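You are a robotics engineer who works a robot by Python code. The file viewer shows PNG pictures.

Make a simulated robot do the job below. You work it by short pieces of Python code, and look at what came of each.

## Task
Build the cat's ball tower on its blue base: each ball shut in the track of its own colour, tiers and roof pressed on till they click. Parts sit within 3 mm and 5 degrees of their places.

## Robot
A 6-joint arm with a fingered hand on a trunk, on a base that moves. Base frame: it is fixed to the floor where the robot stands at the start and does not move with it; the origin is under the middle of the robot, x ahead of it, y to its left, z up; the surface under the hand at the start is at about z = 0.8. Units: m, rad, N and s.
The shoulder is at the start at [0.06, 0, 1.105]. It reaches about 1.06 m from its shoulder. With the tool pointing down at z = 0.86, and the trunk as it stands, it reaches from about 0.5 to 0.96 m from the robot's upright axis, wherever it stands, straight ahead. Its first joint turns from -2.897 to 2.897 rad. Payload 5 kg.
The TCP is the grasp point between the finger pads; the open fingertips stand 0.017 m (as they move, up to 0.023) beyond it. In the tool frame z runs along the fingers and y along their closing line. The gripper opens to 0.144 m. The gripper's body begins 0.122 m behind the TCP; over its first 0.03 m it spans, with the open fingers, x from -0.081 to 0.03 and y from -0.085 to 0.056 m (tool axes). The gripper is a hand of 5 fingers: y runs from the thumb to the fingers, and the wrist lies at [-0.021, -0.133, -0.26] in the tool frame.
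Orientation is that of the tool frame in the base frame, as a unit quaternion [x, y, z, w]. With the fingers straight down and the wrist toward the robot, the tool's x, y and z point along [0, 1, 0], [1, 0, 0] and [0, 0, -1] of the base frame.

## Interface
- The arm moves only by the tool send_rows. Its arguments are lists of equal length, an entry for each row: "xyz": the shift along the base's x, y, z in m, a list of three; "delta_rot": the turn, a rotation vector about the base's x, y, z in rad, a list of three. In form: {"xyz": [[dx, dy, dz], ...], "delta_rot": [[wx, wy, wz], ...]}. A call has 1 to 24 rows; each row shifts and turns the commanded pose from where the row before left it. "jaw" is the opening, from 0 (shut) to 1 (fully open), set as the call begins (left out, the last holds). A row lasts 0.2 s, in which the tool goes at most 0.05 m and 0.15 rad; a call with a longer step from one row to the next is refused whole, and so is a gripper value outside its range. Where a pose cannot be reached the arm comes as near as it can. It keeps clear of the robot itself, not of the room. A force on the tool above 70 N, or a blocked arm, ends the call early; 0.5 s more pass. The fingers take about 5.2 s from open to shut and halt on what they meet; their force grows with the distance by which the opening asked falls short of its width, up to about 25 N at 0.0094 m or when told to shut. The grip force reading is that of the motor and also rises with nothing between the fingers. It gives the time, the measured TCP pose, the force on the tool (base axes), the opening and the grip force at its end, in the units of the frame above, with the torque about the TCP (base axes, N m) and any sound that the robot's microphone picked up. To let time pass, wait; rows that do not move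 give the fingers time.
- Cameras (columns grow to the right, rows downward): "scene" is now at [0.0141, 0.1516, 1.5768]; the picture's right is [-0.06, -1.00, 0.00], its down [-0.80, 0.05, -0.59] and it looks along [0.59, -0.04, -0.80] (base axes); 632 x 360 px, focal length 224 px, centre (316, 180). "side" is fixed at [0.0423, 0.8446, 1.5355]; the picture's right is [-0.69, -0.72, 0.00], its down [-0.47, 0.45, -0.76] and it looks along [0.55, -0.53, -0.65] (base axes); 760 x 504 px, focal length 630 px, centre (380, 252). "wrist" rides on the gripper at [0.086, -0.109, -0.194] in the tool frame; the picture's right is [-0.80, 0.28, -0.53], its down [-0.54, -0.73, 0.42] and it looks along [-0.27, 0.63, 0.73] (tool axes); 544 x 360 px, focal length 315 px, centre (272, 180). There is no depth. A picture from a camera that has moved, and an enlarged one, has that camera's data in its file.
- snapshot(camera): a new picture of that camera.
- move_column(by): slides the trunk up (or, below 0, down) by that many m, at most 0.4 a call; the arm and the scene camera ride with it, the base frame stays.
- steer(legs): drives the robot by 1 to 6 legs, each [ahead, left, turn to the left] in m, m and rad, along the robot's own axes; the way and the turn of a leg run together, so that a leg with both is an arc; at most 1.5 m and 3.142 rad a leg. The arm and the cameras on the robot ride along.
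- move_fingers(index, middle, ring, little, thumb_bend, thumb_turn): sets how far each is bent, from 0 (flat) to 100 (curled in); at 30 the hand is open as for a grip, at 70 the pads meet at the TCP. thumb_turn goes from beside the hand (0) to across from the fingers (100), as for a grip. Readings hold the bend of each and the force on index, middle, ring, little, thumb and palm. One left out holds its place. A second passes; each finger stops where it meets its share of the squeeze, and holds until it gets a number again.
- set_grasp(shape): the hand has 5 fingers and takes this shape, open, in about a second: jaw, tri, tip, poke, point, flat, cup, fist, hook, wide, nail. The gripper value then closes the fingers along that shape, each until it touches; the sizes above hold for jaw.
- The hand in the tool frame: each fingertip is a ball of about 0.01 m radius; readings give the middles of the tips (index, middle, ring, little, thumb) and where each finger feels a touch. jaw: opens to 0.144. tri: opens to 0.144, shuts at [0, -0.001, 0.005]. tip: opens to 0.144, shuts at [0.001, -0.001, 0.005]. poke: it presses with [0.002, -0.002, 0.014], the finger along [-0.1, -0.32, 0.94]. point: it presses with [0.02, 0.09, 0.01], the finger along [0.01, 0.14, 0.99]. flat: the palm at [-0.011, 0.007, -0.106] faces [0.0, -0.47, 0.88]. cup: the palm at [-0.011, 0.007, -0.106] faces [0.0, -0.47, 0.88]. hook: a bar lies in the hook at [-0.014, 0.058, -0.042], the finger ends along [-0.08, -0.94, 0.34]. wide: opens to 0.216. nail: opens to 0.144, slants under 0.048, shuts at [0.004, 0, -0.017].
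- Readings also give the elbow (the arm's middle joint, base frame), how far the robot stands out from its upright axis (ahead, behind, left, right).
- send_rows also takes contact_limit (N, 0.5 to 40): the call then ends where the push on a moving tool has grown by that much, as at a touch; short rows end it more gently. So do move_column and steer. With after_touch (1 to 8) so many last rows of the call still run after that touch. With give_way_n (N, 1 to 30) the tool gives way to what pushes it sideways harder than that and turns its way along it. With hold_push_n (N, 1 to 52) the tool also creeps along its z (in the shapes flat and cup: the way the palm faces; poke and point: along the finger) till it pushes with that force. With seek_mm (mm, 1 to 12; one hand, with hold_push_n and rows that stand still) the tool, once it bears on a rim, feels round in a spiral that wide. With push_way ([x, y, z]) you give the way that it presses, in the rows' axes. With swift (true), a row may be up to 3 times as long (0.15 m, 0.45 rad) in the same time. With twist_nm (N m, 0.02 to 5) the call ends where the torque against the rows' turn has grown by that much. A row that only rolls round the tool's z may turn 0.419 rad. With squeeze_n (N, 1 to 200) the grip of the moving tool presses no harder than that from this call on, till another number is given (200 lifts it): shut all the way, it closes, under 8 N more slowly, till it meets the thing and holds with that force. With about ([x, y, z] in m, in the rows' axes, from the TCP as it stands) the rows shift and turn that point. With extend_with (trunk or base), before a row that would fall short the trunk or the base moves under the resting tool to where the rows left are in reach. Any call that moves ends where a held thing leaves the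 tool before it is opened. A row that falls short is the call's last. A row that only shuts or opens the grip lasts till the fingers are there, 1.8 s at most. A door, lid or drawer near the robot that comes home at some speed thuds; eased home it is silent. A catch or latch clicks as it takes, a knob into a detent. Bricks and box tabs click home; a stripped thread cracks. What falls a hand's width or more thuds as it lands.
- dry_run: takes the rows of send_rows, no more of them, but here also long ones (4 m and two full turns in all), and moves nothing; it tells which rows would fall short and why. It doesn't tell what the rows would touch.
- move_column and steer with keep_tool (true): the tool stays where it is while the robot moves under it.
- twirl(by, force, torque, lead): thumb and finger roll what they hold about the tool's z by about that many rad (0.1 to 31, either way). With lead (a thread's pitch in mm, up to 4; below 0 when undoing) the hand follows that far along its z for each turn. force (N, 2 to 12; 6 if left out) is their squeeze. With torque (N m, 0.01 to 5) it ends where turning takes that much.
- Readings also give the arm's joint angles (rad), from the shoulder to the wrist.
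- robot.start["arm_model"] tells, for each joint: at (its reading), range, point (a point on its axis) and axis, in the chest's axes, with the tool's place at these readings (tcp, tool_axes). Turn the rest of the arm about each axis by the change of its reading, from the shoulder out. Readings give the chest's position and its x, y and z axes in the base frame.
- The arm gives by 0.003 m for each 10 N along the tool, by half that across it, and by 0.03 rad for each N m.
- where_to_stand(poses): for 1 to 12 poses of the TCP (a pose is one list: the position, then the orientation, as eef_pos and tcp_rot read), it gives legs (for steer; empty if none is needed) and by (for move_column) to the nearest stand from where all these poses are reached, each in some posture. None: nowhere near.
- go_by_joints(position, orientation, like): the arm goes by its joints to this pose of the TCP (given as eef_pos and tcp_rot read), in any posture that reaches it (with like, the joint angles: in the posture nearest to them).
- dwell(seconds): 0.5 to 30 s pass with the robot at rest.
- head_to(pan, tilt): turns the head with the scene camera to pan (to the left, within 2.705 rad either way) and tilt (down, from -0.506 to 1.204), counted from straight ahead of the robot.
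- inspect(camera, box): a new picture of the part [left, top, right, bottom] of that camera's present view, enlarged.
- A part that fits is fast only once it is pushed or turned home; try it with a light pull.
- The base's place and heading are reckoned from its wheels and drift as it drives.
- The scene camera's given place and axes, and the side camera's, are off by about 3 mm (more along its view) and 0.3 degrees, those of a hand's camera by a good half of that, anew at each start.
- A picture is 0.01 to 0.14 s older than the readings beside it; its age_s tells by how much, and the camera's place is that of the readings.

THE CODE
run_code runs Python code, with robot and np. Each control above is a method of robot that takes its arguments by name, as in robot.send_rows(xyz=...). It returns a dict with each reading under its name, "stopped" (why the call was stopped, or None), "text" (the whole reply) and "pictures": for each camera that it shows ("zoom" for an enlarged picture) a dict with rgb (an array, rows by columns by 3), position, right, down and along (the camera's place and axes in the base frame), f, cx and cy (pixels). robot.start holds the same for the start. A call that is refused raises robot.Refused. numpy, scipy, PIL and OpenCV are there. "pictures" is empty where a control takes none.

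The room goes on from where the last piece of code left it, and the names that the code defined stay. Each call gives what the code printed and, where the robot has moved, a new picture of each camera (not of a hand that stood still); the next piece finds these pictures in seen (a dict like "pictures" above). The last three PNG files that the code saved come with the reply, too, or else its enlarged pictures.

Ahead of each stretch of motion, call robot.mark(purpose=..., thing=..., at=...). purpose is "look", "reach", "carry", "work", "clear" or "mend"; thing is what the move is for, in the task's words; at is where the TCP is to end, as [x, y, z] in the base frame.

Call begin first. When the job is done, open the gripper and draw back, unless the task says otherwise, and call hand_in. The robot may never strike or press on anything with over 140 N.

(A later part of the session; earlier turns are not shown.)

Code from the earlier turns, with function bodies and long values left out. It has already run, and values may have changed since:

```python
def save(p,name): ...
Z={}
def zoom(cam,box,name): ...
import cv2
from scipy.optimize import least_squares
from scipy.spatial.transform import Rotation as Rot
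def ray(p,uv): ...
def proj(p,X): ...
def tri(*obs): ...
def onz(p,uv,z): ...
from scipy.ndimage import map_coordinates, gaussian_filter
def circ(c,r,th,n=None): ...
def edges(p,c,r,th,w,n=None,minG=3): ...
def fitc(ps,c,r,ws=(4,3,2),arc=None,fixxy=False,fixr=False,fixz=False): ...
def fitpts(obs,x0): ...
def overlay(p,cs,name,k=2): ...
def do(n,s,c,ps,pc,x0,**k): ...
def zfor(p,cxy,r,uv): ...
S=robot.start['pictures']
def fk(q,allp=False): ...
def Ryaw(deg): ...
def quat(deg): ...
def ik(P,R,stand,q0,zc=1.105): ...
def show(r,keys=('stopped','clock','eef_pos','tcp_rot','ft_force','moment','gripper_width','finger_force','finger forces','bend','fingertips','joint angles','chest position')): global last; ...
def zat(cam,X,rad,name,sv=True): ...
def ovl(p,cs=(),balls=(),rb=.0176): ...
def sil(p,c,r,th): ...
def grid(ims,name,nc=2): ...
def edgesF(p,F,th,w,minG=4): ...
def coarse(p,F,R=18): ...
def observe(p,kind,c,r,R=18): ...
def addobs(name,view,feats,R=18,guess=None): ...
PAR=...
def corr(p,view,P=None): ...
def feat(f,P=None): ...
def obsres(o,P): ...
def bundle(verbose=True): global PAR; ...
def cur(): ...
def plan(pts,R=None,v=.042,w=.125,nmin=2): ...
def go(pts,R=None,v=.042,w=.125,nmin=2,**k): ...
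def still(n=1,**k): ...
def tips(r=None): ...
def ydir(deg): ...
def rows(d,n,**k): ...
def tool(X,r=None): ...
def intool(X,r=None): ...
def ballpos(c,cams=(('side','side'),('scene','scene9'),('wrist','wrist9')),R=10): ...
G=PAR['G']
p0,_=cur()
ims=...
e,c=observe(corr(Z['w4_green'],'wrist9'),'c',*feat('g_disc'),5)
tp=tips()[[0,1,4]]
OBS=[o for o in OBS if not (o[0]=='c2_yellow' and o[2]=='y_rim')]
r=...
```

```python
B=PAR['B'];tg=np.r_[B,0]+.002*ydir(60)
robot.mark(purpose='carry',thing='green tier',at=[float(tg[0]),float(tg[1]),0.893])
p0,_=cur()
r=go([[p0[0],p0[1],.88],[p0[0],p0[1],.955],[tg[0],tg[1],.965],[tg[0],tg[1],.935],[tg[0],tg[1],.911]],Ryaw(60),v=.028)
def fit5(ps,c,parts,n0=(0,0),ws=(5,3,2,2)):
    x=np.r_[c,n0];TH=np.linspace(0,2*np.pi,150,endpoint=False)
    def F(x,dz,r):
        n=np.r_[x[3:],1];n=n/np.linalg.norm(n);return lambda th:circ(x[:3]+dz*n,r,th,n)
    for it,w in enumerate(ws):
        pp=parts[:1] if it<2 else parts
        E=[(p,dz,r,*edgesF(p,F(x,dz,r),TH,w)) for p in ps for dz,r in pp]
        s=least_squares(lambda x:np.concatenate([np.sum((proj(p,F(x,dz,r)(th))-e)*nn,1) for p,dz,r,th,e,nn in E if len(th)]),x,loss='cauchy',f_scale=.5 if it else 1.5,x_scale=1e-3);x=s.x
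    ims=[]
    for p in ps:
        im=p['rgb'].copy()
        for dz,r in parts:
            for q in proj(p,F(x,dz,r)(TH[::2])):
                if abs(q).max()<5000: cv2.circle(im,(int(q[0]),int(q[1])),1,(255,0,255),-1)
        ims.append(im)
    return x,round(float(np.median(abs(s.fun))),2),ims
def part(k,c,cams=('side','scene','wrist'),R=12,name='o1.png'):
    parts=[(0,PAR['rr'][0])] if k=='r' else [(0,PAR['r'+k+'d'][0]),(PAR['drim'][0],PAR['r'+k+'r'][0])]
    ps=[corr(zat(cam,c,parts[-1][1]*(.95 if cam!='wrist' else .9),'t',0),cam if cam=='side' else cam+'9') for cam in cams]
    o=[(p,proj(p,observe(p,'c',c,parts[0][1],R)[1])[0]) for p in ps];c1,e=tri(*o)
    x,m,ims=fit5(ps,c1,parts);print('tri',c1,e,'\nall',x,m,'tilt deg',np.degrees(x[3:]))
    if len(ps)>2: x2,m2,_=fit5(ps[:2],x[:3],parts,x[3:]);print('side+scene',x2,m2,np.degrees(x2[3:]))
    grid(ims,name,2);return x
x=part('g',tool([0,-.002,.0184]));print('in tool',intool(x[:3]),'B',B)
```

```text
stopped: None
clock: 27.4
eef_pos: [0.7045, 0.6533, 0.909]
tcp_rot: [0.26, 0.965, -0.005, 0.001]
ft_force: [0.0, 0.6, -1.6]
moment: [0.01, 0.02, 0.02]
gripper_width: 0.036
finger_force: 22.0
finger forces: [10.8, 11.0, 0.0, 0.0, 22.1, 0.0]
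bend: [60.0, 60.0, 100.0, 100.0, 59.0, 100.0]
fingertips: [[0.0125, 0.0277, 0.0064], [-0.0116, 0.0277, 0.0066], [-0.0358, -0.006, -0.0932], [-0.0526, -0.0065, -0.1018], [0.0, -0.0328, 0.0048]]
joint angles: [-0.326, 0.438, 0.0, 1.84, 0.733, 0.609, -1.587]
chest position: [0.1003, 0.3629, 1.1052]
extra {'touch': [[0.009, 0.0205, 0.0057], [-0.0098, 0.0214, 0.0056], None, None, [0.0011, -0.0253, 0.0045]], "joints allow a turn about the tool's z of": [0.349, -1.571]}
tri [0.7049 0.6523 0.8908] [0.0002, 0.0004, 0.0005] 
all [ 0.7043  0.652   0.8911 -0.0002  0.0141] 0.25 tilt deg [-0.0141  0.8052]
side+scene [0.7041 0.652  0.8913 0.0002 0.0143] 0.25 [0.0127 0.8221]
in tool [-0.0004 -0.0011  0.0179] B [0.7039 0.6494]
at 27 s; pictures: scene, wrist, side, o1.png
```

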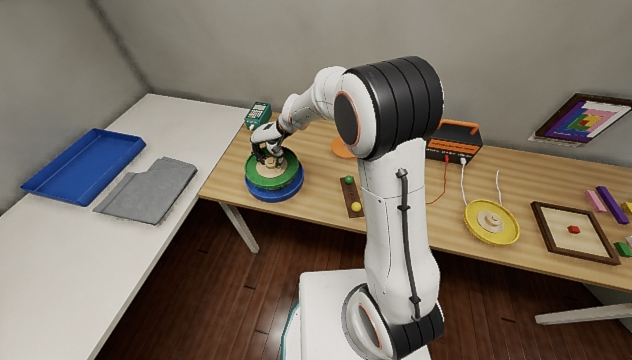

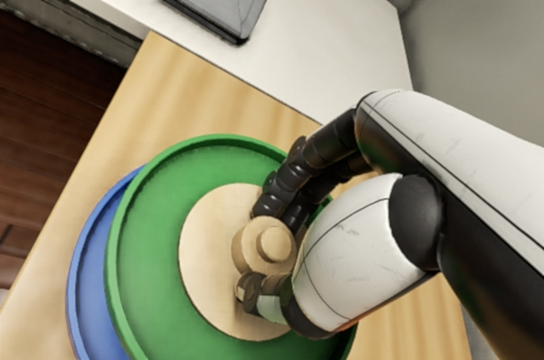

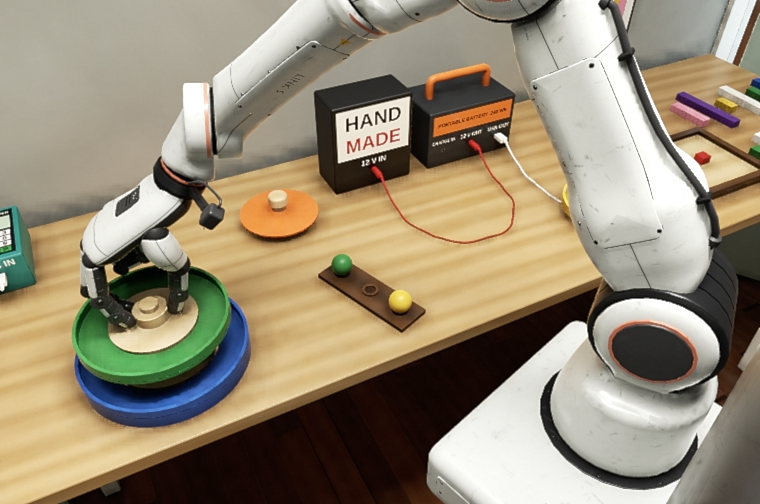

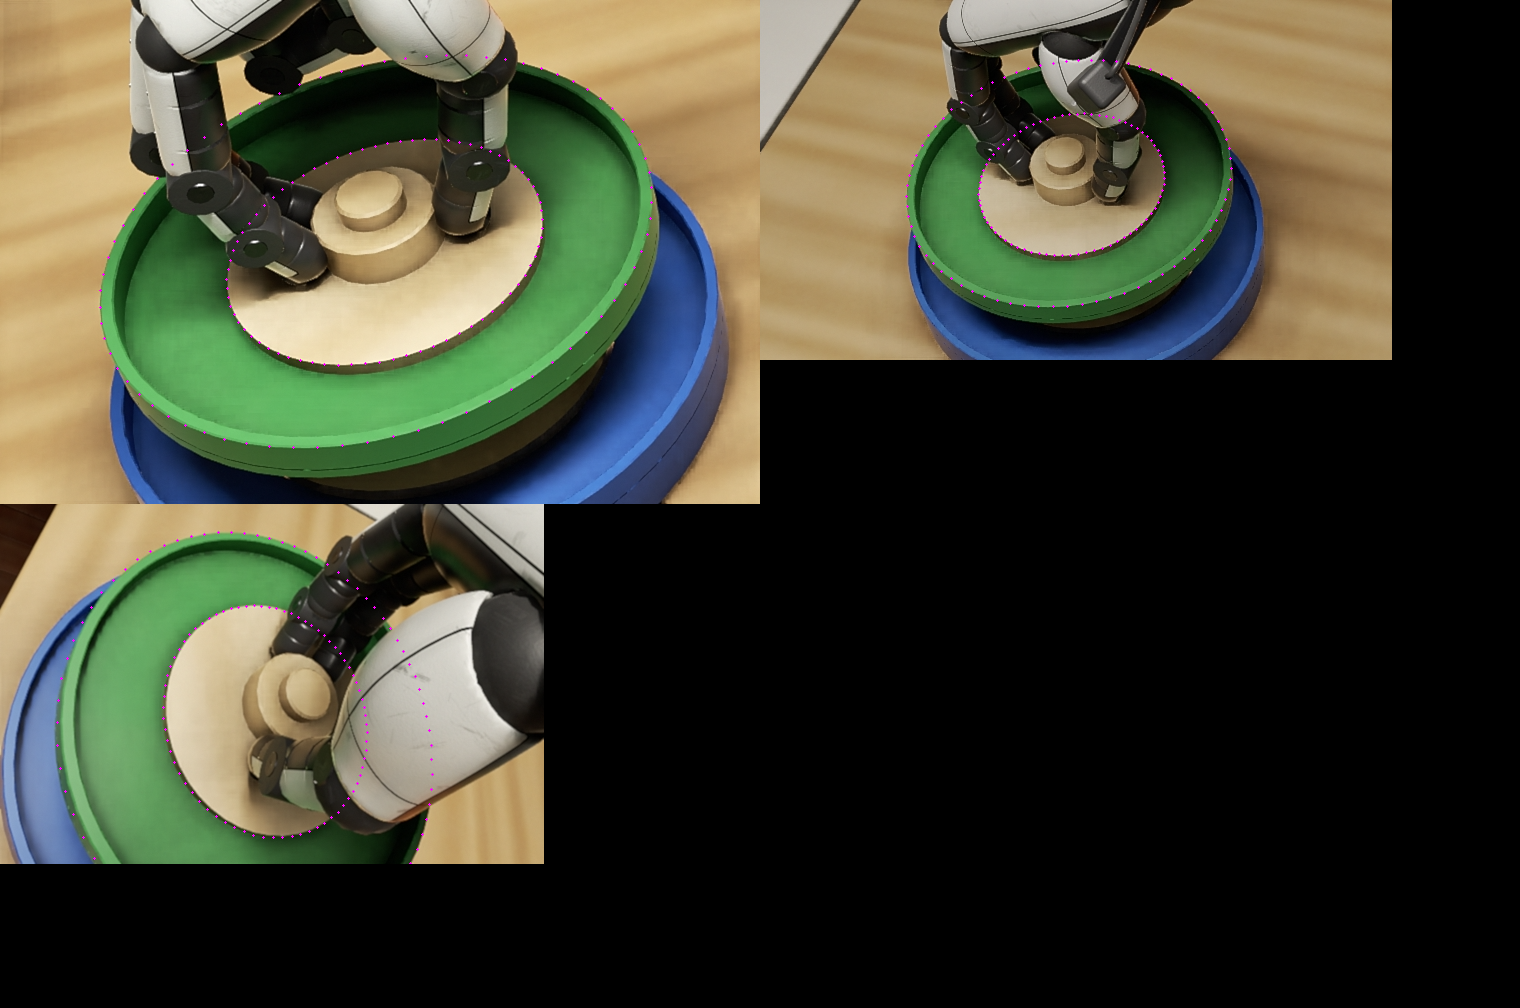

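```python
def align(x,B,dz,n=3,**k):
    rv=np.array([x[4],-x[3],0]);p0,_=cur();c=p0+Rot.from_rotvec(rv).apply(x[:3]-p0);d=np.r_[np.array(B)-c[:2],dz];print('shift',d,'turn',rv)
    r=robot.send_rows(xyz=[(d/n).tolist()]*n,delta_rot=[(rv/n).tolist()]*n,**k);show(r);return r
r=align(x,B,-.005)
x=part('g',tool([0,-.0012,.018]),R=5);print('in tool',intool(x[:3]),'off',x[:2]-B)
```

```text
shift [-0.0004 -0.0028 -0.005 ] turn [0.0141 0.0002 0.    ]
stopped: None
clock: 28.3
eef_pos: [0.7052, 0.6496, 0.9052]
tcp_rot: [0.26, 0.966, 0.003, -0.001]
ft_force: [-0.2, -0.2, -1.9]
moment: [0.01, -0.02, -0.02]
gripper_width: 0.0364
finger_force: 21.9
finger forces: [10.8, 11.4, 0.1, 0.0, 22.3, 0.0]
bend: [60.0, 60.0, 100.0, 100.0, 59.0, 100.0]
fingertips: [[0.0125, 0.0277, 0.0064], [-0.0116, 0.0277, 0.0066], [-0.0358, -0.006, -0.0932], [-0.0526, -0.0065, -0.1018], [0.0, -0.0328, 0.0048]]
joint angles: [-0.314, 0.447, 0.0, 1.847, 0.775, 0.613, -1.634]
chest position: [0.1002, 0.3628, 1.1052]
extra {'touch': [[0.0094, 0.0215, 0.0052], [-0.0091, 0.021, 0.0053], None, None, [0.0004, -0.026, 0.0049]], "joints allow a turn about the tool's z of": [0.349, -1.571]}
tri [0.7055 0.6501 0.8865] [0.0004, 0.0005, 0.0009] 
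all [0.7049 0.6498 0.8867 0.0008 0.002 ] 0.25 tilt deg [0.0458 0.1152]
side+scene [0.7049 0.6498 0.8866 0.0006 0.0024] 0.25 [0.0327 0.1364]
in tool [ 0.0003 -0.0001  0.0185] off [0.001  0.0004]
at 28 s; pictures: scene, wrist, side, o1.png
```

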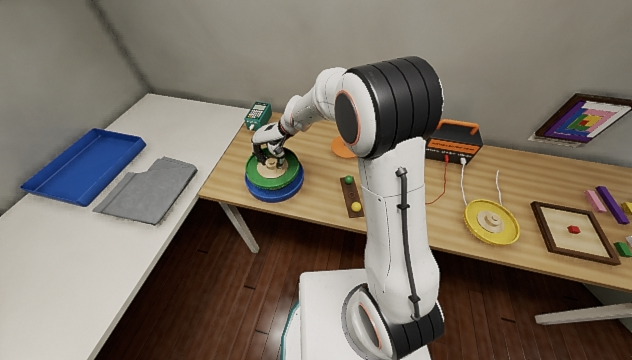

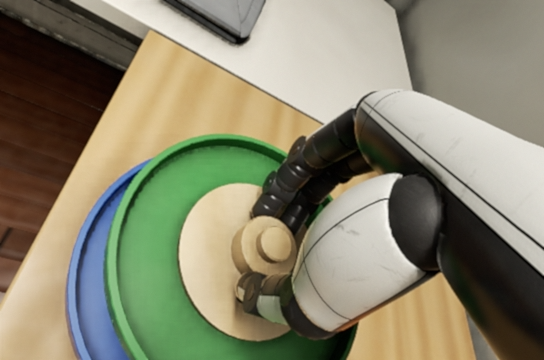

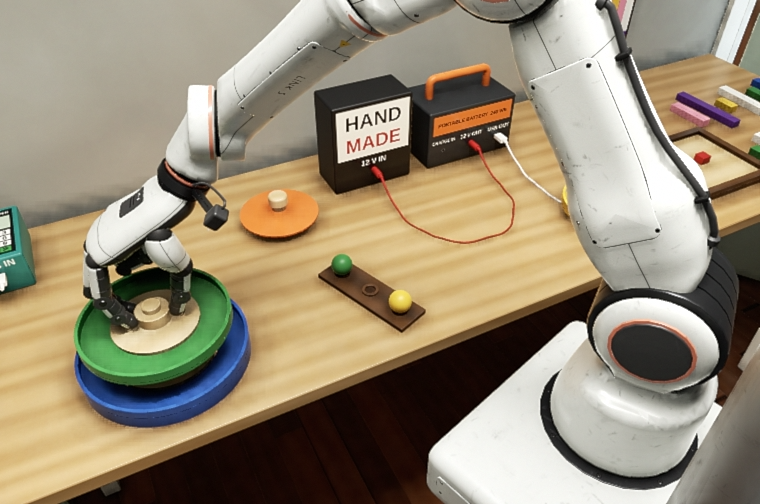

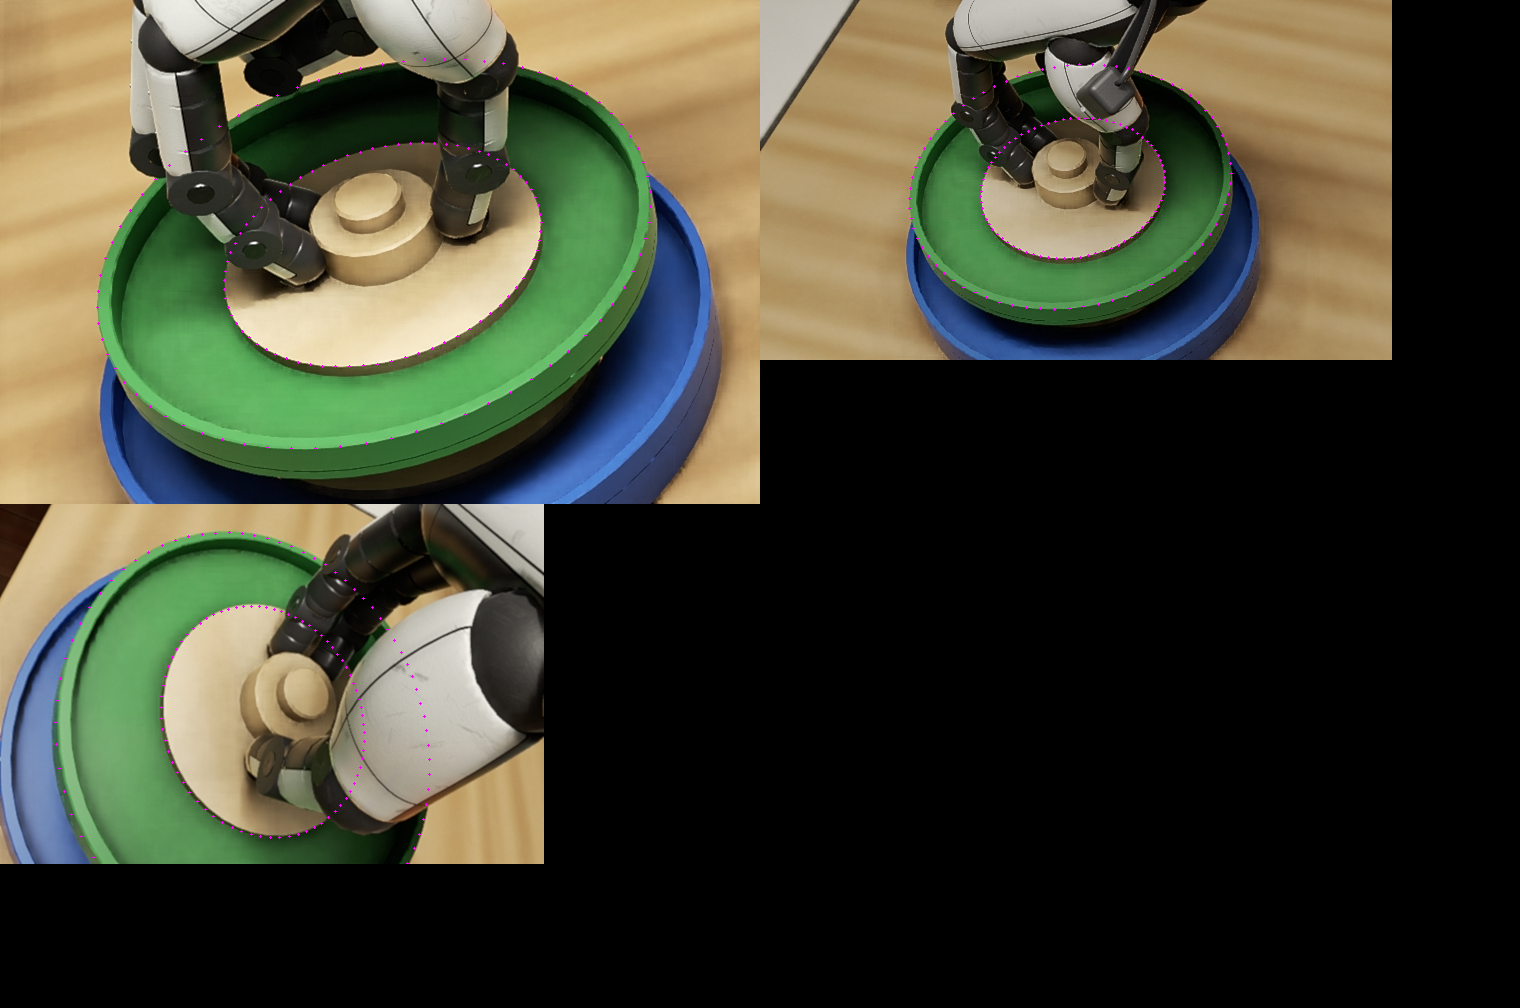

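```python
r=robot.send_rows(xyz=[[-.0008,-.0003,-.0015]]+[[0,0,-.0015]]*9,delta_rot=[[0,0,0]]*10,contact_limit=5);show(r)
x=part('g',tool([0,-.0008,.018]),R=5);print('in tool',intool(x[:3]),'off',x[:2]-B,'rise',x[2]-PAR['hb'][0])
```

```text
stopped: stopped in row 10: the force on the tool changed by as much as was asked; the commanded pose now lies on the row's line, as far along as the tool got
clock: 30.8
eef_pos: [0.7043, 0.6488, 0.8964]
tcp_rot: [0.26, 0.966, 0.003, -0.001]
ft_force: [-0.3, 0.4, -1.4]
moment: [0.13, -0.05, 0.01]
gripper_width: 0.0366
finger_force: 22.1
finger forces: [10.9, 13.1, 0.0, 0.0, 23.0, 0.1]
bend: [61.0, 60.0, 100.0, 100.0, 58.0, 100.0]
fingertips: [[0.0125, 0.0277, 0.0064], [-0.012, 0.0282, 0.0047], [-0.0358, -0.006, -0.0932], [-0.0526, -0.0065, -0.1018], [0.0001, -0.033, 0.0041]]
joint angles: [-0.314, 0.459, 0.0, 1.855, 0.817, 0.597, -1.672]
chest position: [0.1001, 0.3628, 1.1052]
extra {'touch': [[0.0079, 0.0213, 0.0053], [-0.0109, 0.0208, 0.0062], None, None, [0.0004, -0.025, 0.0048]], "joints allow a turn about the tool's z of": [0.349, -1.571], 'heard': 'snap', 'stopped in row 10': "the force on the tool changed by as much as was asked; the commanded pose now lies on the row's line, as far along as the tool got"}
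tri [0.7049 0.6492 0.8763] [0.0001, 0.0004, 0.0003] 
all [ 0.7044  0.6492  0.8768 -0.0004 -0.0012] 0.26 tilt deg [-0.022 -0.069]
side+scene [ 0.7039  0.6493  0.8773  0.0009 -0.001 ] 0.24 [ 0.0495 -0.0561]
in tool [0.0001 0.0003 0.0196] off [ 0.0005 -0.0002] rise 0.044741043333236696
at 31 s; pictures: scene, wrist, side, o1.png
```

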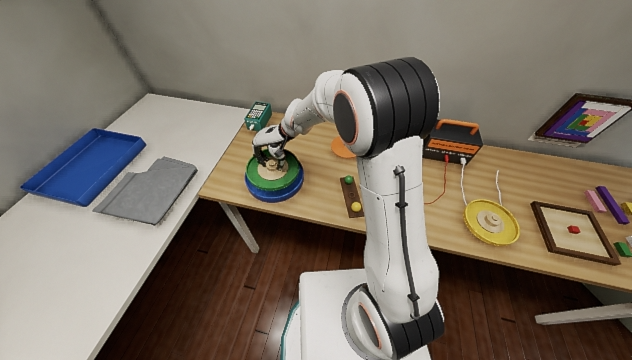

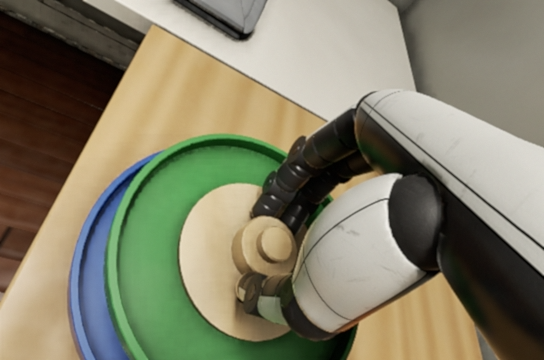

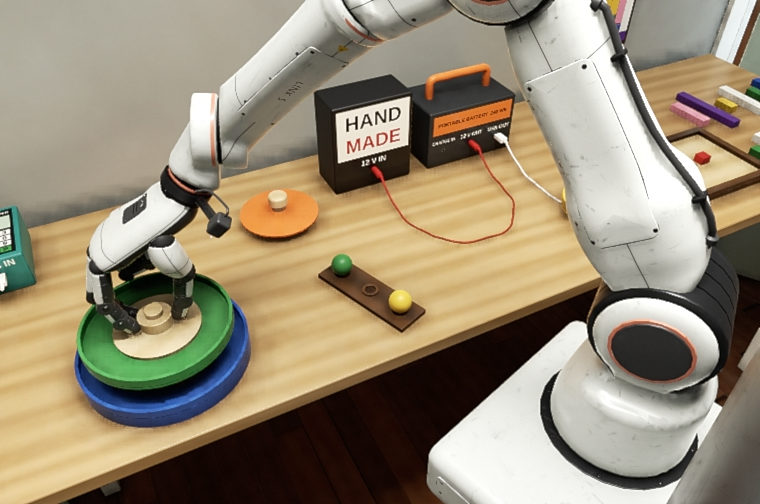

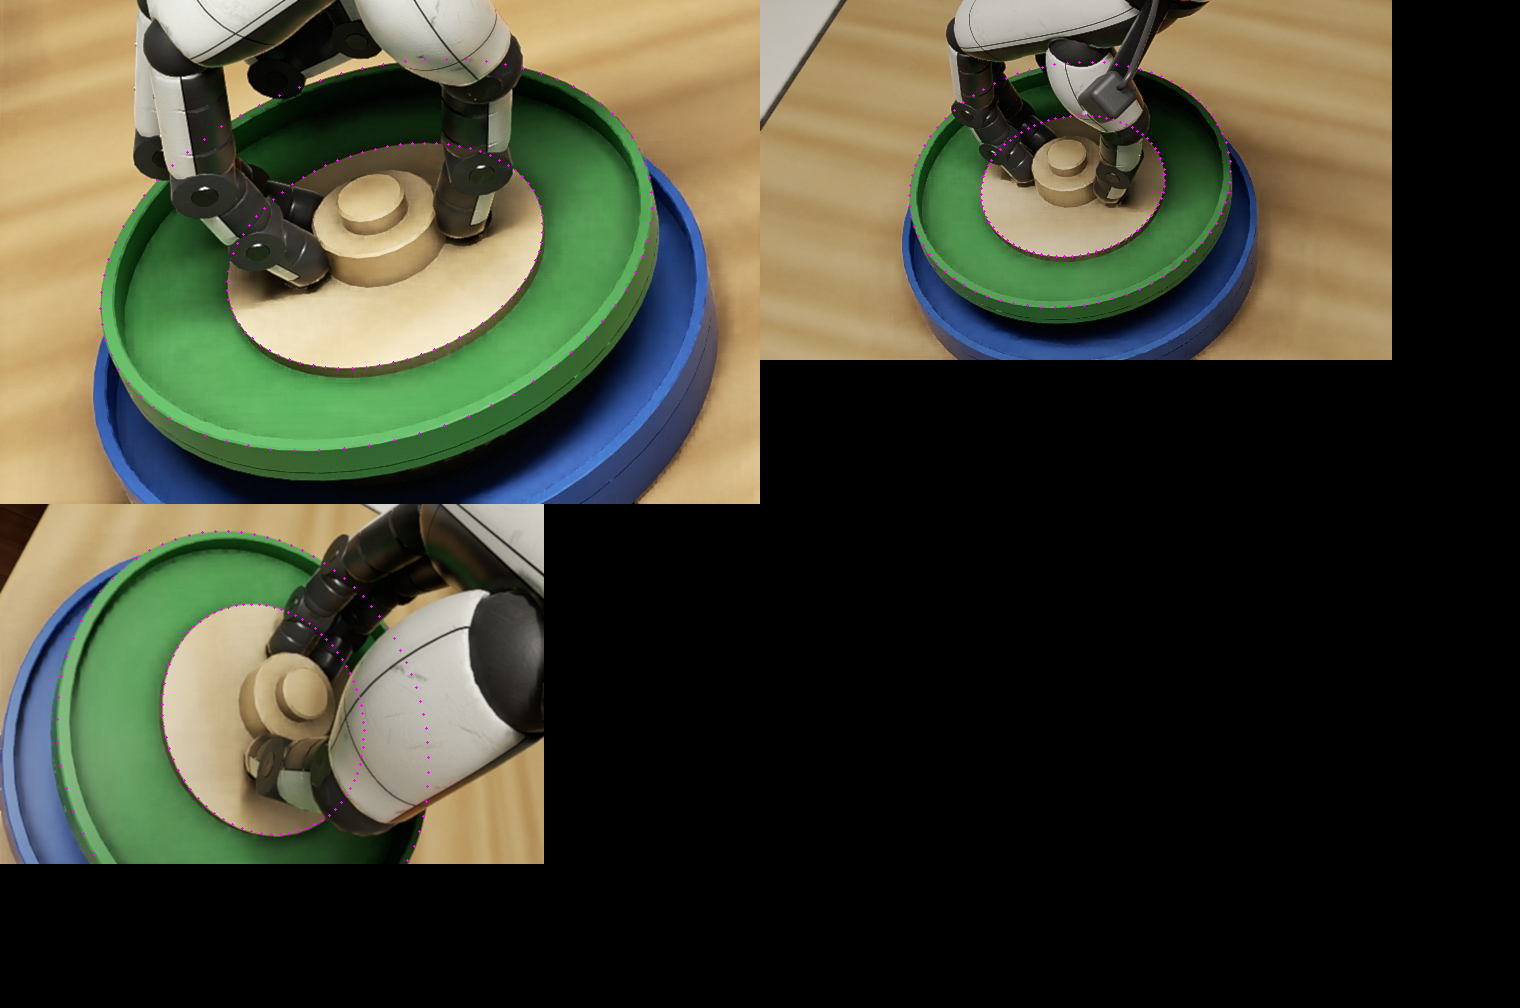

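```python
robot.mark(purpose='work',thing='green tier',at=[0.7043,0.6488,0.893])
r=rows([0,0,-.0012],10,contact_limit=20)
x=part('g',tool([0,-.0003,.018]),R=5);print('in tool',intool(x[:3]),'off',x[:2]-B,'rise',x[2]-PAR['hb'][0])
```

```text
stopped: stopped in row 10: the force on the tool changed by as much as was asked; the commanded pose now lies on the row's line, as far along as the tool got
clock: 33.2
eef_pos: [0.7046, 0.6489, 0.8964]
tcp_rot: [0.26, 0.966, 0.003, -0.002]
ft_force: [-3.0, -0.8, 1.1]
moment: [0.04, 0.02, 0.03]
gripper_width: 0.0362
finger_force: 22.3
finger forces: [11.4, 12.4, 0.1, 0.0, 24.7, 0.0]
bend: [61.0, 60.0, 100.0, 100.0, 58.0, 100.0]
fingertips: [[0.0121, 0.0276, 0.0049], [-0.0115, 0.0266, 0.006], [-0.0358, -0.006, -0.0932], [-0.0526, -0.0065, -0.1018], [0.0001, -0.033, 0.0041]]
joint angles: [-0.312, 0.463, 0.0, 1.85, 0.808, 0.602, -1.667]
chest position: [0.0998, 0.3627, 1.105]
extra {'touch': [[0.0093, 0.0215, 0.0066], [-0.0093, 0.021, 0.0067], None, None, [0.0013, -0.0258, 0.0051]], "joints allow a turn about the tool's z of": [0.349, -1.571], 'stopped in row 10': "the force on the tool changed by as much as was asked; the commanded pose now lies on the row's line, as far along as the tool got"}
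tri [0.7037 0.6492 0.8772] [0.0003, 0.0003, 0.0006] 
all [ 0.7039  0.6493  0.8773  0.001  -0.0008] 0.24 tilt deg [ 0.06   -0.0445]
side+scene [ 0.7038  0.6494  0.8774  0.0013 -0.001 ] 0.25 [ 0.0766 -0.0569]
in tool [ 0.0007 -0.0001  0.0191] off [-0.     -0.0001] rise 0.045222450500282285
at 33 s; pictures: scene, wrist, side, o1.png
```

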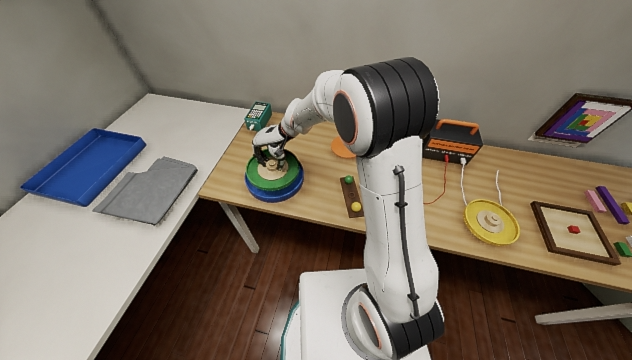

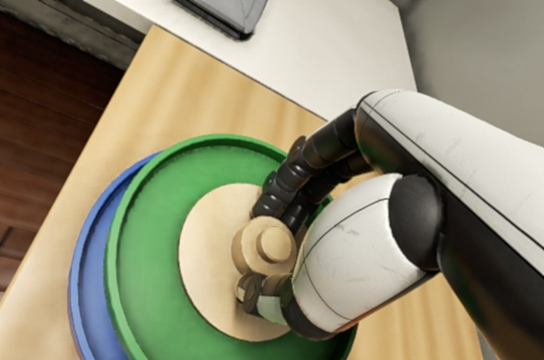

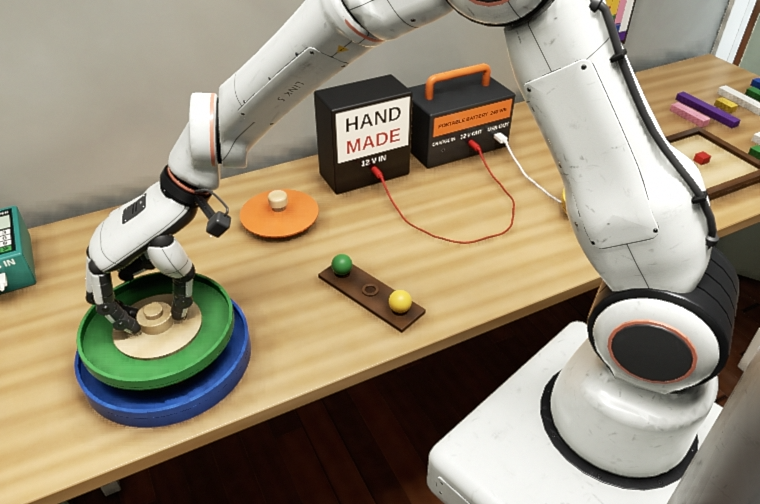

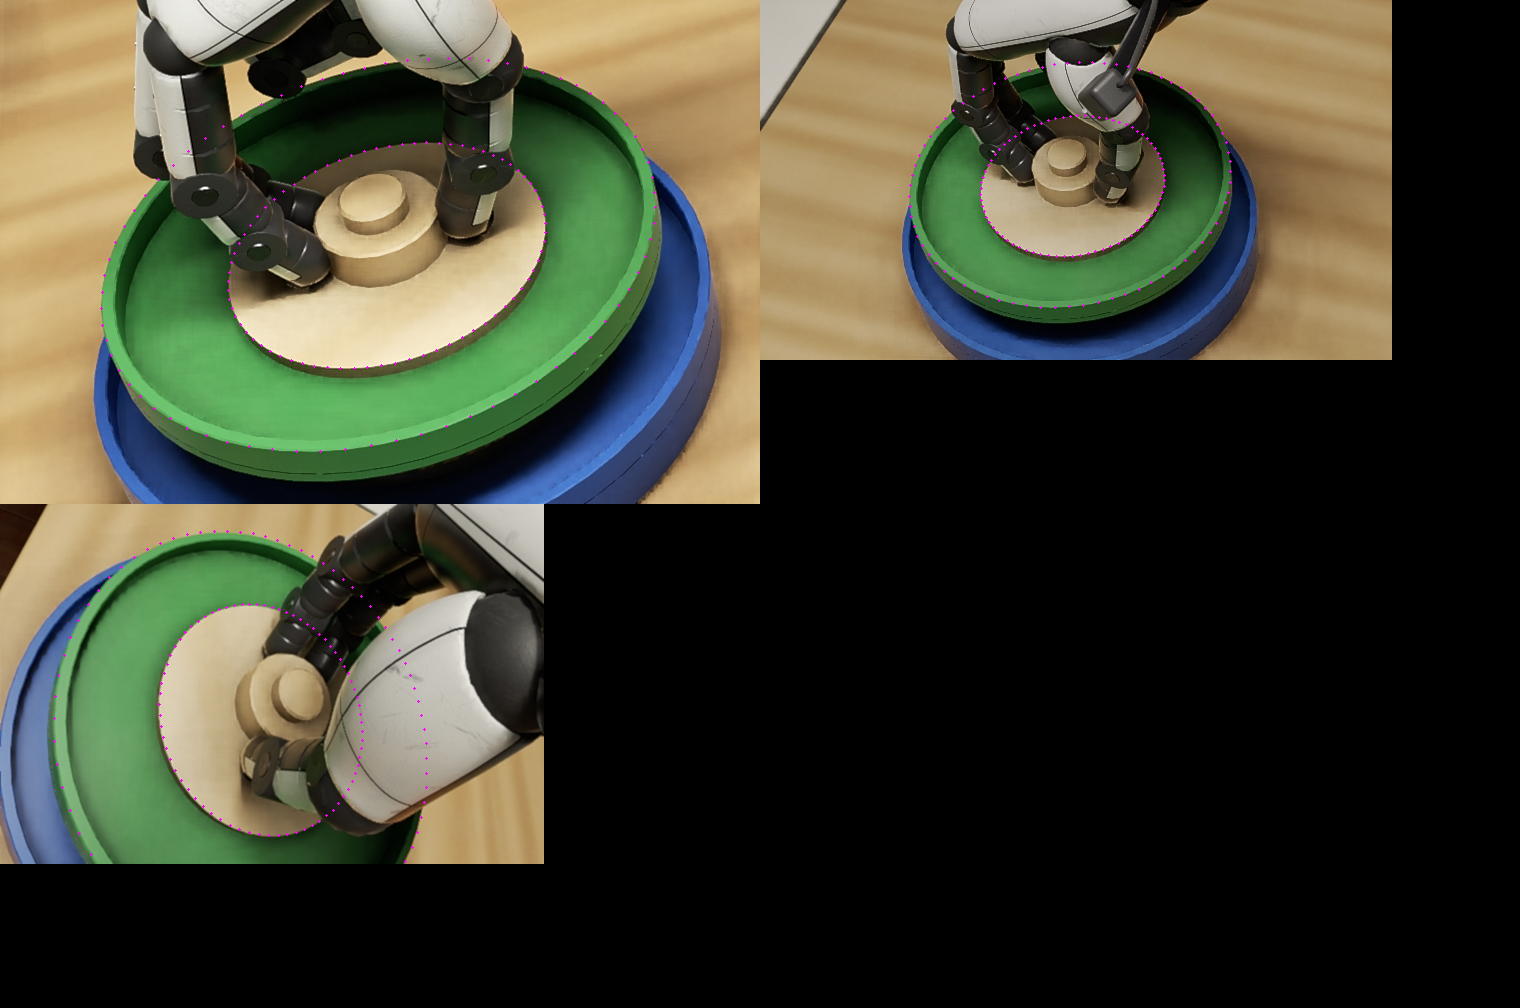

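```python
r=rows([0,0,.001],5,contact_limit=6)
x=part('g',tool([0,-.0003,.019]),cams=('side','scene'),R=5);print('in tool',intool(x[:3]),'off',x[:2]-B,'rise',x[2]-PAR['hb'][0])
```

```text
stopped: stopped in row 5: the force on the tool changed by as much as was asked; the commanded pose now lies on the row's line, as far along as the tool got
clock: 34.7
eef_pos: [0.7048, 0.6504, 0.8955]
tcp_rot: [0.26, 0.965, 0.003, -0.001]
ft_force: [-0.3, 0.1, -1.4]
moment: [0.04, -0.06, -0.02]
gripper_width: 0.0362
finger_force: 21.7
finger forces: [11.3, 12.5, 0.0, 0.0, 22.7, 0.0]
bend: [61.0, 60.0, 100.0, 100.0, 58.0, 100.0]
fingertips: [[0.0123, 0.0274, 0.0056], [-0.0122, 0.0277, 0.0059], [-0.0358, -0.006, -0.0932], [-0.0526, -0.0065, -0.1018], [0.0001, -0.033, 0.0041]]
joint angles: [-0.314, 0.457, 0.0, 1.854, 0.81, 0.599, -1.665]
chest position: [0.1001, 0.3628, 1.1052]
extra {'touch': [[0.0092, 0.0211, 0.0058], [-0.0101, 0.0204, 0.007], None, None, [0.0004, -0.0247, 0.0051]], "joints allow a turn about the tool's z of": [0.349, -1.571], 'heard': 'pop', 'stopped in row 5': "the force on the tool changed by as much as was asked; the commanded pose now lies on the row's line, as far along as the tool got"}
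tri [0.7038 0.6496 0.8785] [0.0001, 0.0001] 
all [0.7038 0.6496 0.8785 0.002  0.0006] 0.24 tilt deg [0.1136 0.0329]
in tool [ 0.0004 -0.0013  0.017 ] off [-0.0001  0.0002] rise 0.04646969227402464
at 35 s; pictures: scene, wrist, side, o1.png
```

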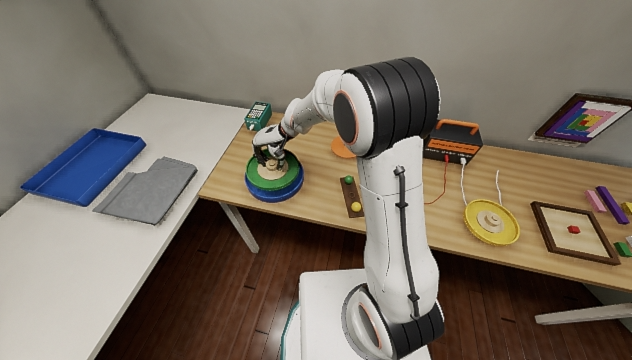

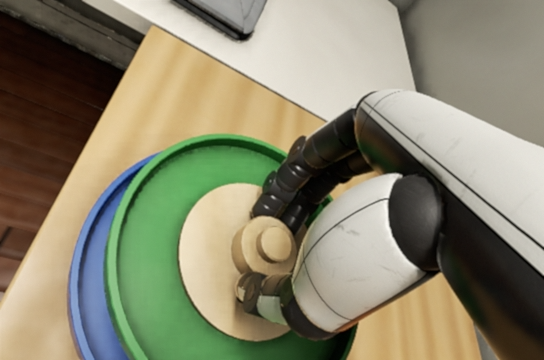

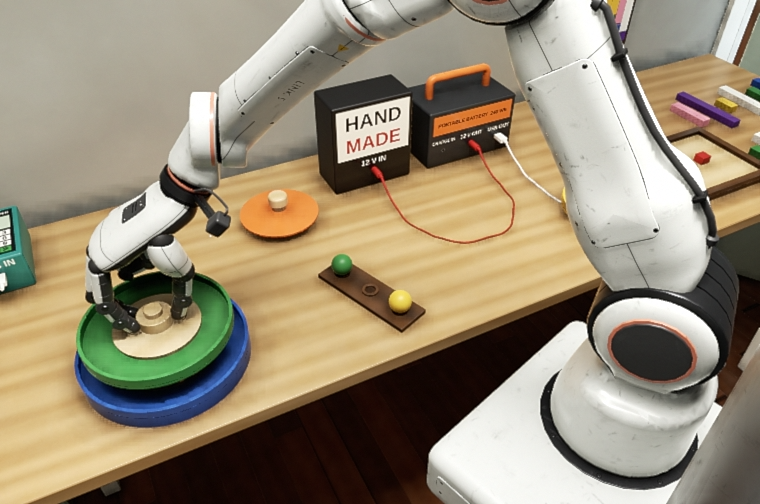

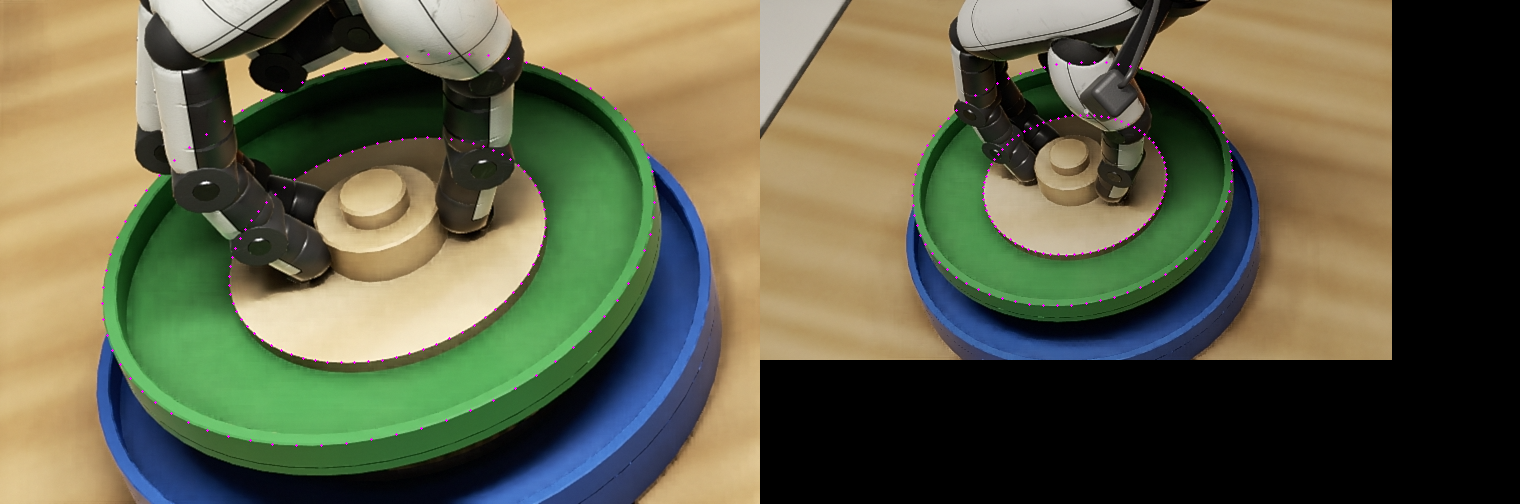

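```python
def warp(p,z,xs,ys):
    X,Y=np.meshgrid(xs,ys);uv=proj(p,np.c_[X.ravel(),Y.ravel(),np.full(X.size,z)]);g=p['rgb'].astype(float).mean(-1)
    a=map_coordinates(g,[uv[:,1]-.5,uv[:,0]-.5],order=1,mode='nearest').reshape(X.shape);return gaussian_filter(a,1.5)-gaussian_filter(a,10)
pa=corr(Z['w1_balls'],'wrist1')
for pb in [corr(Z['c_balls'],'scene0'),corr(Z['c1_balls'],'scene1'),corr(S['side'],'side')]:
    xs=np.arange(.58,.68,.001);ys=np.arange(.40,.47,.001);zs=np.arange(.792,.812,.0005)
    cc=[np.corrcoef(warp(pa,z,xs,ys).ravel(),warp(pb,z,xs,ys).ravel())[0,1] for z in zs];print('table',zs[np.argmax(cc)],max(cc))
print('sign corner',tri((corr(Z['w0_roof'],'wrist0'),(436,192)),(corr(Z['s_roof'],'side'),(703,128))))
print('board corner',tri((corr(Z['w2_balls'],'wrist2'),(25,96)),(corr(Z['s_balls'],'side'),(544,493))))
for nm,v in [('s_blue','side'),('c_blue','scene0'),('w2_blue','wrist2'),('w3_blue','wrist3')]:
    p=corr(Z[nm],v);hb=PAR['hb'][0]
    print(nm,[(t,round(fitc([p],[*B,hb+dz],rr,ws=(3,2),arc=(-55,55),fixxy=True,fixr=True)[0][2]-hb,4)) for t,dz,rr in[('hub foot',0,.024),('hub edge',.021,.024),('stud foot',.022,.016),('stud edge',.030,.016)]])
print(PAR['ht'],PAR['hb'])
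```

```text
table 0.801499999999999 0.9606138370506824
table 0.8019999999999989 0.9664066332729659
table 0.8019999999999989 0.9609311079120355
sign corner (array([0.8506, 0.1935, 0.8027]), [0.0003, 0.0003])
board corner (array([0.498 , 0.3622, 0.8047]), [0.0001, 0.0001])
s_blue [('hub foot', np.float64(0.0002)), ('hub edge', np.float64(0.0212)), ('stud foot', np.float64(0.0223)), ('stud edge', np.float64(0.0299))]
c_blue [('hub foot', np.float64(0.0001)), ('hub edge', np.float64(0.021)), ('stud foot', np.float64(0.0221)), ('stud edge', np.float64(0.0298))]
w2_blue [('hub foot', np.float64(0.0014)), ('hub edge', np.float64(0.0209)), ('stud foot', np.float64(0.0221)), ('stud edge', np.float64(0.0297))]
w3_blue [('hub foot', np.float64(0.004)), ('hub edge', np.float64(0.0207)), ('stud foot', np.float64(0.0219)), ('stud edge', np.float64(0.0294))]
[0.8249] [0.8321]
at 35 s; pictures: none, as the robot has not moved
```

```python
robot.mark(purpose='work',thing='green tier',at=[0.7045,0.6495,0.895])
r=rows([0,0,.0034],3)
x=part('g',tool([0,-.0005,.018]),cams=('side','scene'),R=5);print('off',x[:2]-B,'rise',x[2]-PAR['hb'][0])
d=B-x[:2];gap=x[2]-PAR['hb'][0]-.045
xyz=[[d[0],d[1],-.002]]+[[0,0,-(gap-.003)/4]]*4+[[0,0,-.0013]]*7
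r=robot.send_rows(xyz=xyz,delta_rot=[[0,0,0]]*len(xyz),contact_limit=11);show(r)
x=part('g',tool([0,-.0005,.018]),cams=('side','scene'),R=5);print('off',x[:2]-B,'rise',x[2]-PAR['hb'][0])
```

```text
stopped: None
clock: 35.6
eef_pos: [0.7039, 0.6493, 0.9054]
tcp_rot: [0.261, 0.965, 0.003, -0.001]
ft_force: [-0.5, 0.1, -1.8]
moment: [0.02, -0.02, 0.05]
gripper_width: 0.0362
finger_force: 21.9
finger forces: [11.2, 11.7, 0.0, 0.1, 23.0, 0.0]
bend: [61.0, 60.0, 100.0, 100.0, 58.0, 100.0]
fingertips: [[0.0123, 0.0274, 0.0056], [-0.0122, 0.0277, 0.0059], [-0.0358, -0.006, -0.0932], [-0.0526, -0.0065, -0.1018], [0.0001, -0.033, 0.0041]]
joint angles: [-0.314, 0.442, 0.0, 1.85, 0.775, 0.613, -1.634]
chest position: [0.1001, 0.3628, 1.1052]
extra {'touch': [[0.0088, 0.0209, 0.006], [-0.0104, 0.0207, 0.0065], None, None, [0.0006, -0.0256, 0.006]], "joints allow a turn about the tool's z of": [0.349, -1.571]}
tri [0.7039 0.6494 0.8874] [0.0, 0.0] 
all [0.7039 0.6494 0.8873 0.0042 0.0024] 0.24 tilt deg [0.24   0.1363]
off [ 0. -0.] rise 0.05525501726015458
stopped: stopped in row 12: the force on the tool changed by as much as was asked; the commanded pose now lies on the row's line, as far along as the tool got
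clock: 38.5
eef_pos: [0.7044, 0.6502, 0.8948]
tcp_rot: [0.261, 0.965, 0.003, -0.001]
ft_force: [-1.0, -0.5, -0.2]
moment: [0.08, -0.07, -0.01]
gripper_width: 0.0361
finger_force: 22.1
finger forces: [10.9, 12.4, 0.0, 0.0, 22.6, 0.0]
bend: [61.0, 60.0, 100.0, 100.0, 58.0, 100.0]
fingertips: [[0.0117, 0.0262, 0.0064], [-0.0113, 0.0278, 0.0052], [-0.0358, -0.006, -0.0932], [-0.0526, -0.0065, -0.1018], [0.0001, -0.033, 0.0041]]
joint angles: [-0.314, 0.459, 0.0, 1.855, 0.812, 0.597, -1.667]
chest position: [0.1001, 0.3628, 1.1051]
extra {'touch': [[0.0083, 0.02, 0.0067], [-0.0098, 0.0212, 0.0063], None, None, [0.0015, -0.0253, 0.0051]], "joints allow a turn about the tool's z of": [0.349, -1.571], 'heard': 'snap', 'stopped in row 12': "the force on the tool changed by as much as was asked; the commanded pose now lies on the row's line, as far along as the tool got"}
tri [0.7039 0.6494 0.8773] [0.0, 0.0] 
all [ 0.7039  0.6493  0.8773  0.001  -0.001 ] 0.24 tilt deg [ 0.0572 -0.0594]
off [-0.     -0.0001] rise 0.04525728740656865
at 38 s; pictures: scene, wrist, side, o1.png
```

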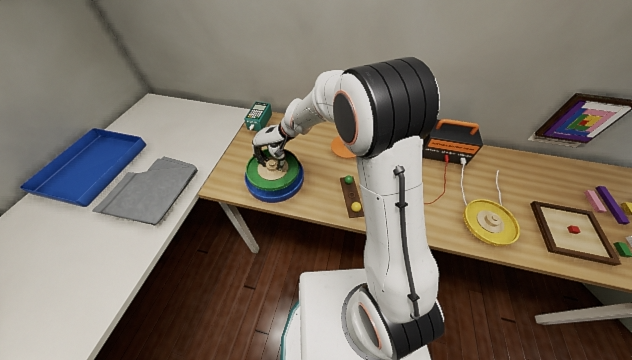

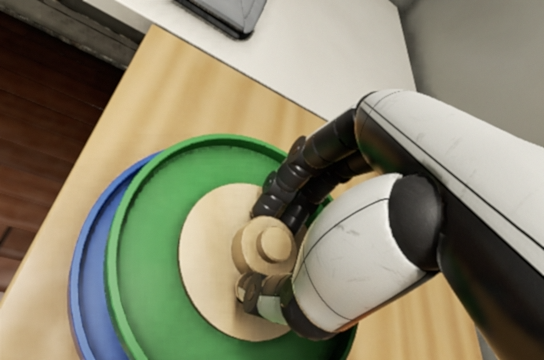

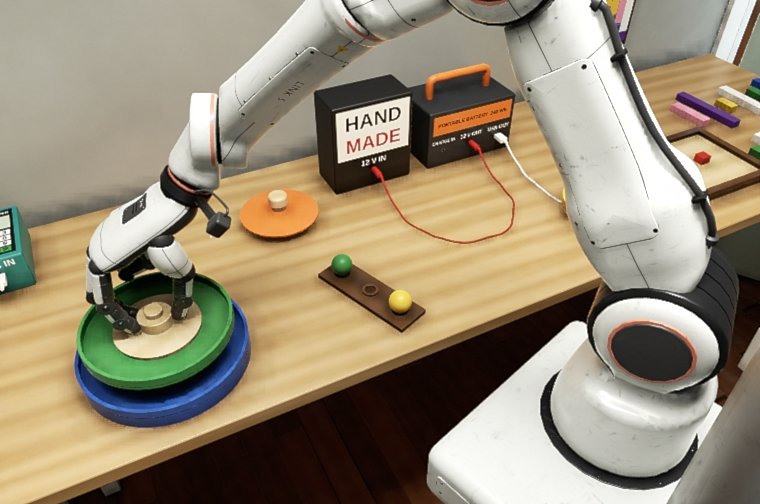

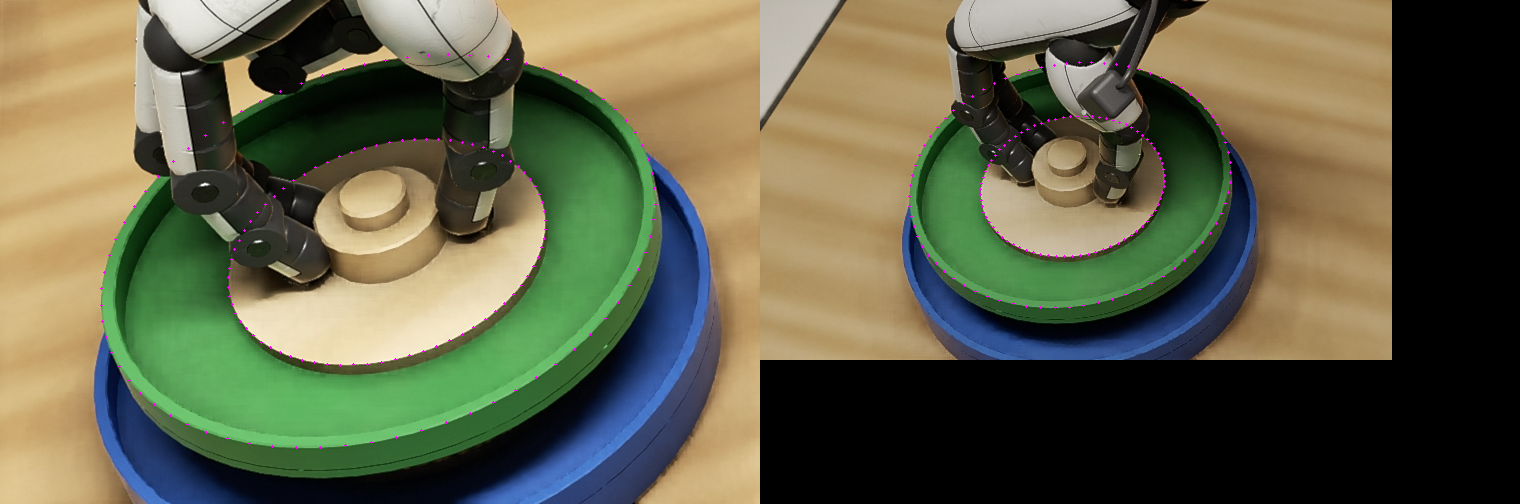

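```python
def tug(d=.0015):
    r=robot.send_rows(xyz=[[0,0,d/2]]*2+[[0,0,0]]*3,delta_rot=[[0,0,0]]*5);show(r);return r
r=tug()
x=part('g',tool([0,-.0005,.018]),cams=('side','scene'),R=5);print('off',x[:2]-B,'rise',x[2]-PAR['hb'][0])
```

```text
stopped: None
clock: 39.5
eef_pos: [0.7043, 0.6502, 0.8949]
tcp_rot: [0.261, 0.965, 0.003, -0.001]
ft_force: [0.6, 1.1, -5.8]
moment: [0.05, -0.02, -0.03]
gripper_width: 0.0362
finger_force: 22.5
finger forces: [10.9, 11.6, 0.0, 0.1, 21.5, 0.0]
bend: [61.0, 60.0, 100.0, 100.0, 58.0, 100.0]
fingertips: [[0.0117, 0.0262, 0.0064], [-0.0128, 0.0277, 0.0056], [-0.0358, -0.006, -0.0932], [-0.0526, -0.0065, -0.1018], [0.0001, -0.033, 0.0041]]
joint angles: [-0.314, 0.457, 0.0, 1.857, 0.813, 0.597, -1.669]
chest position: [0.1004, 0.3629, 1.1052]
extra {'mean force': [-0.26, -0.21, -5.17], 'touch': [[0.0083, 0.0197, 0.0059], [-0.0103, 0.0205, 0.0057], None, None, [0.0008, -0.0251, 0.0035]], "joints allow a turn about the tool's z of": [0.349, -1.571]}
tri [0.704  0.6493 0.8772] [0.0, 0.0] 
all [ 0.7039  0.6493  0.8772  0.0009 -0.0011] 0.25 tilt deg [ 0.0501 -0.0653]
off [ 0.0001 -0.0001] rise 0.04517617266418095
at 40 s; pictures: scene, wrist, side, o1.png
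```

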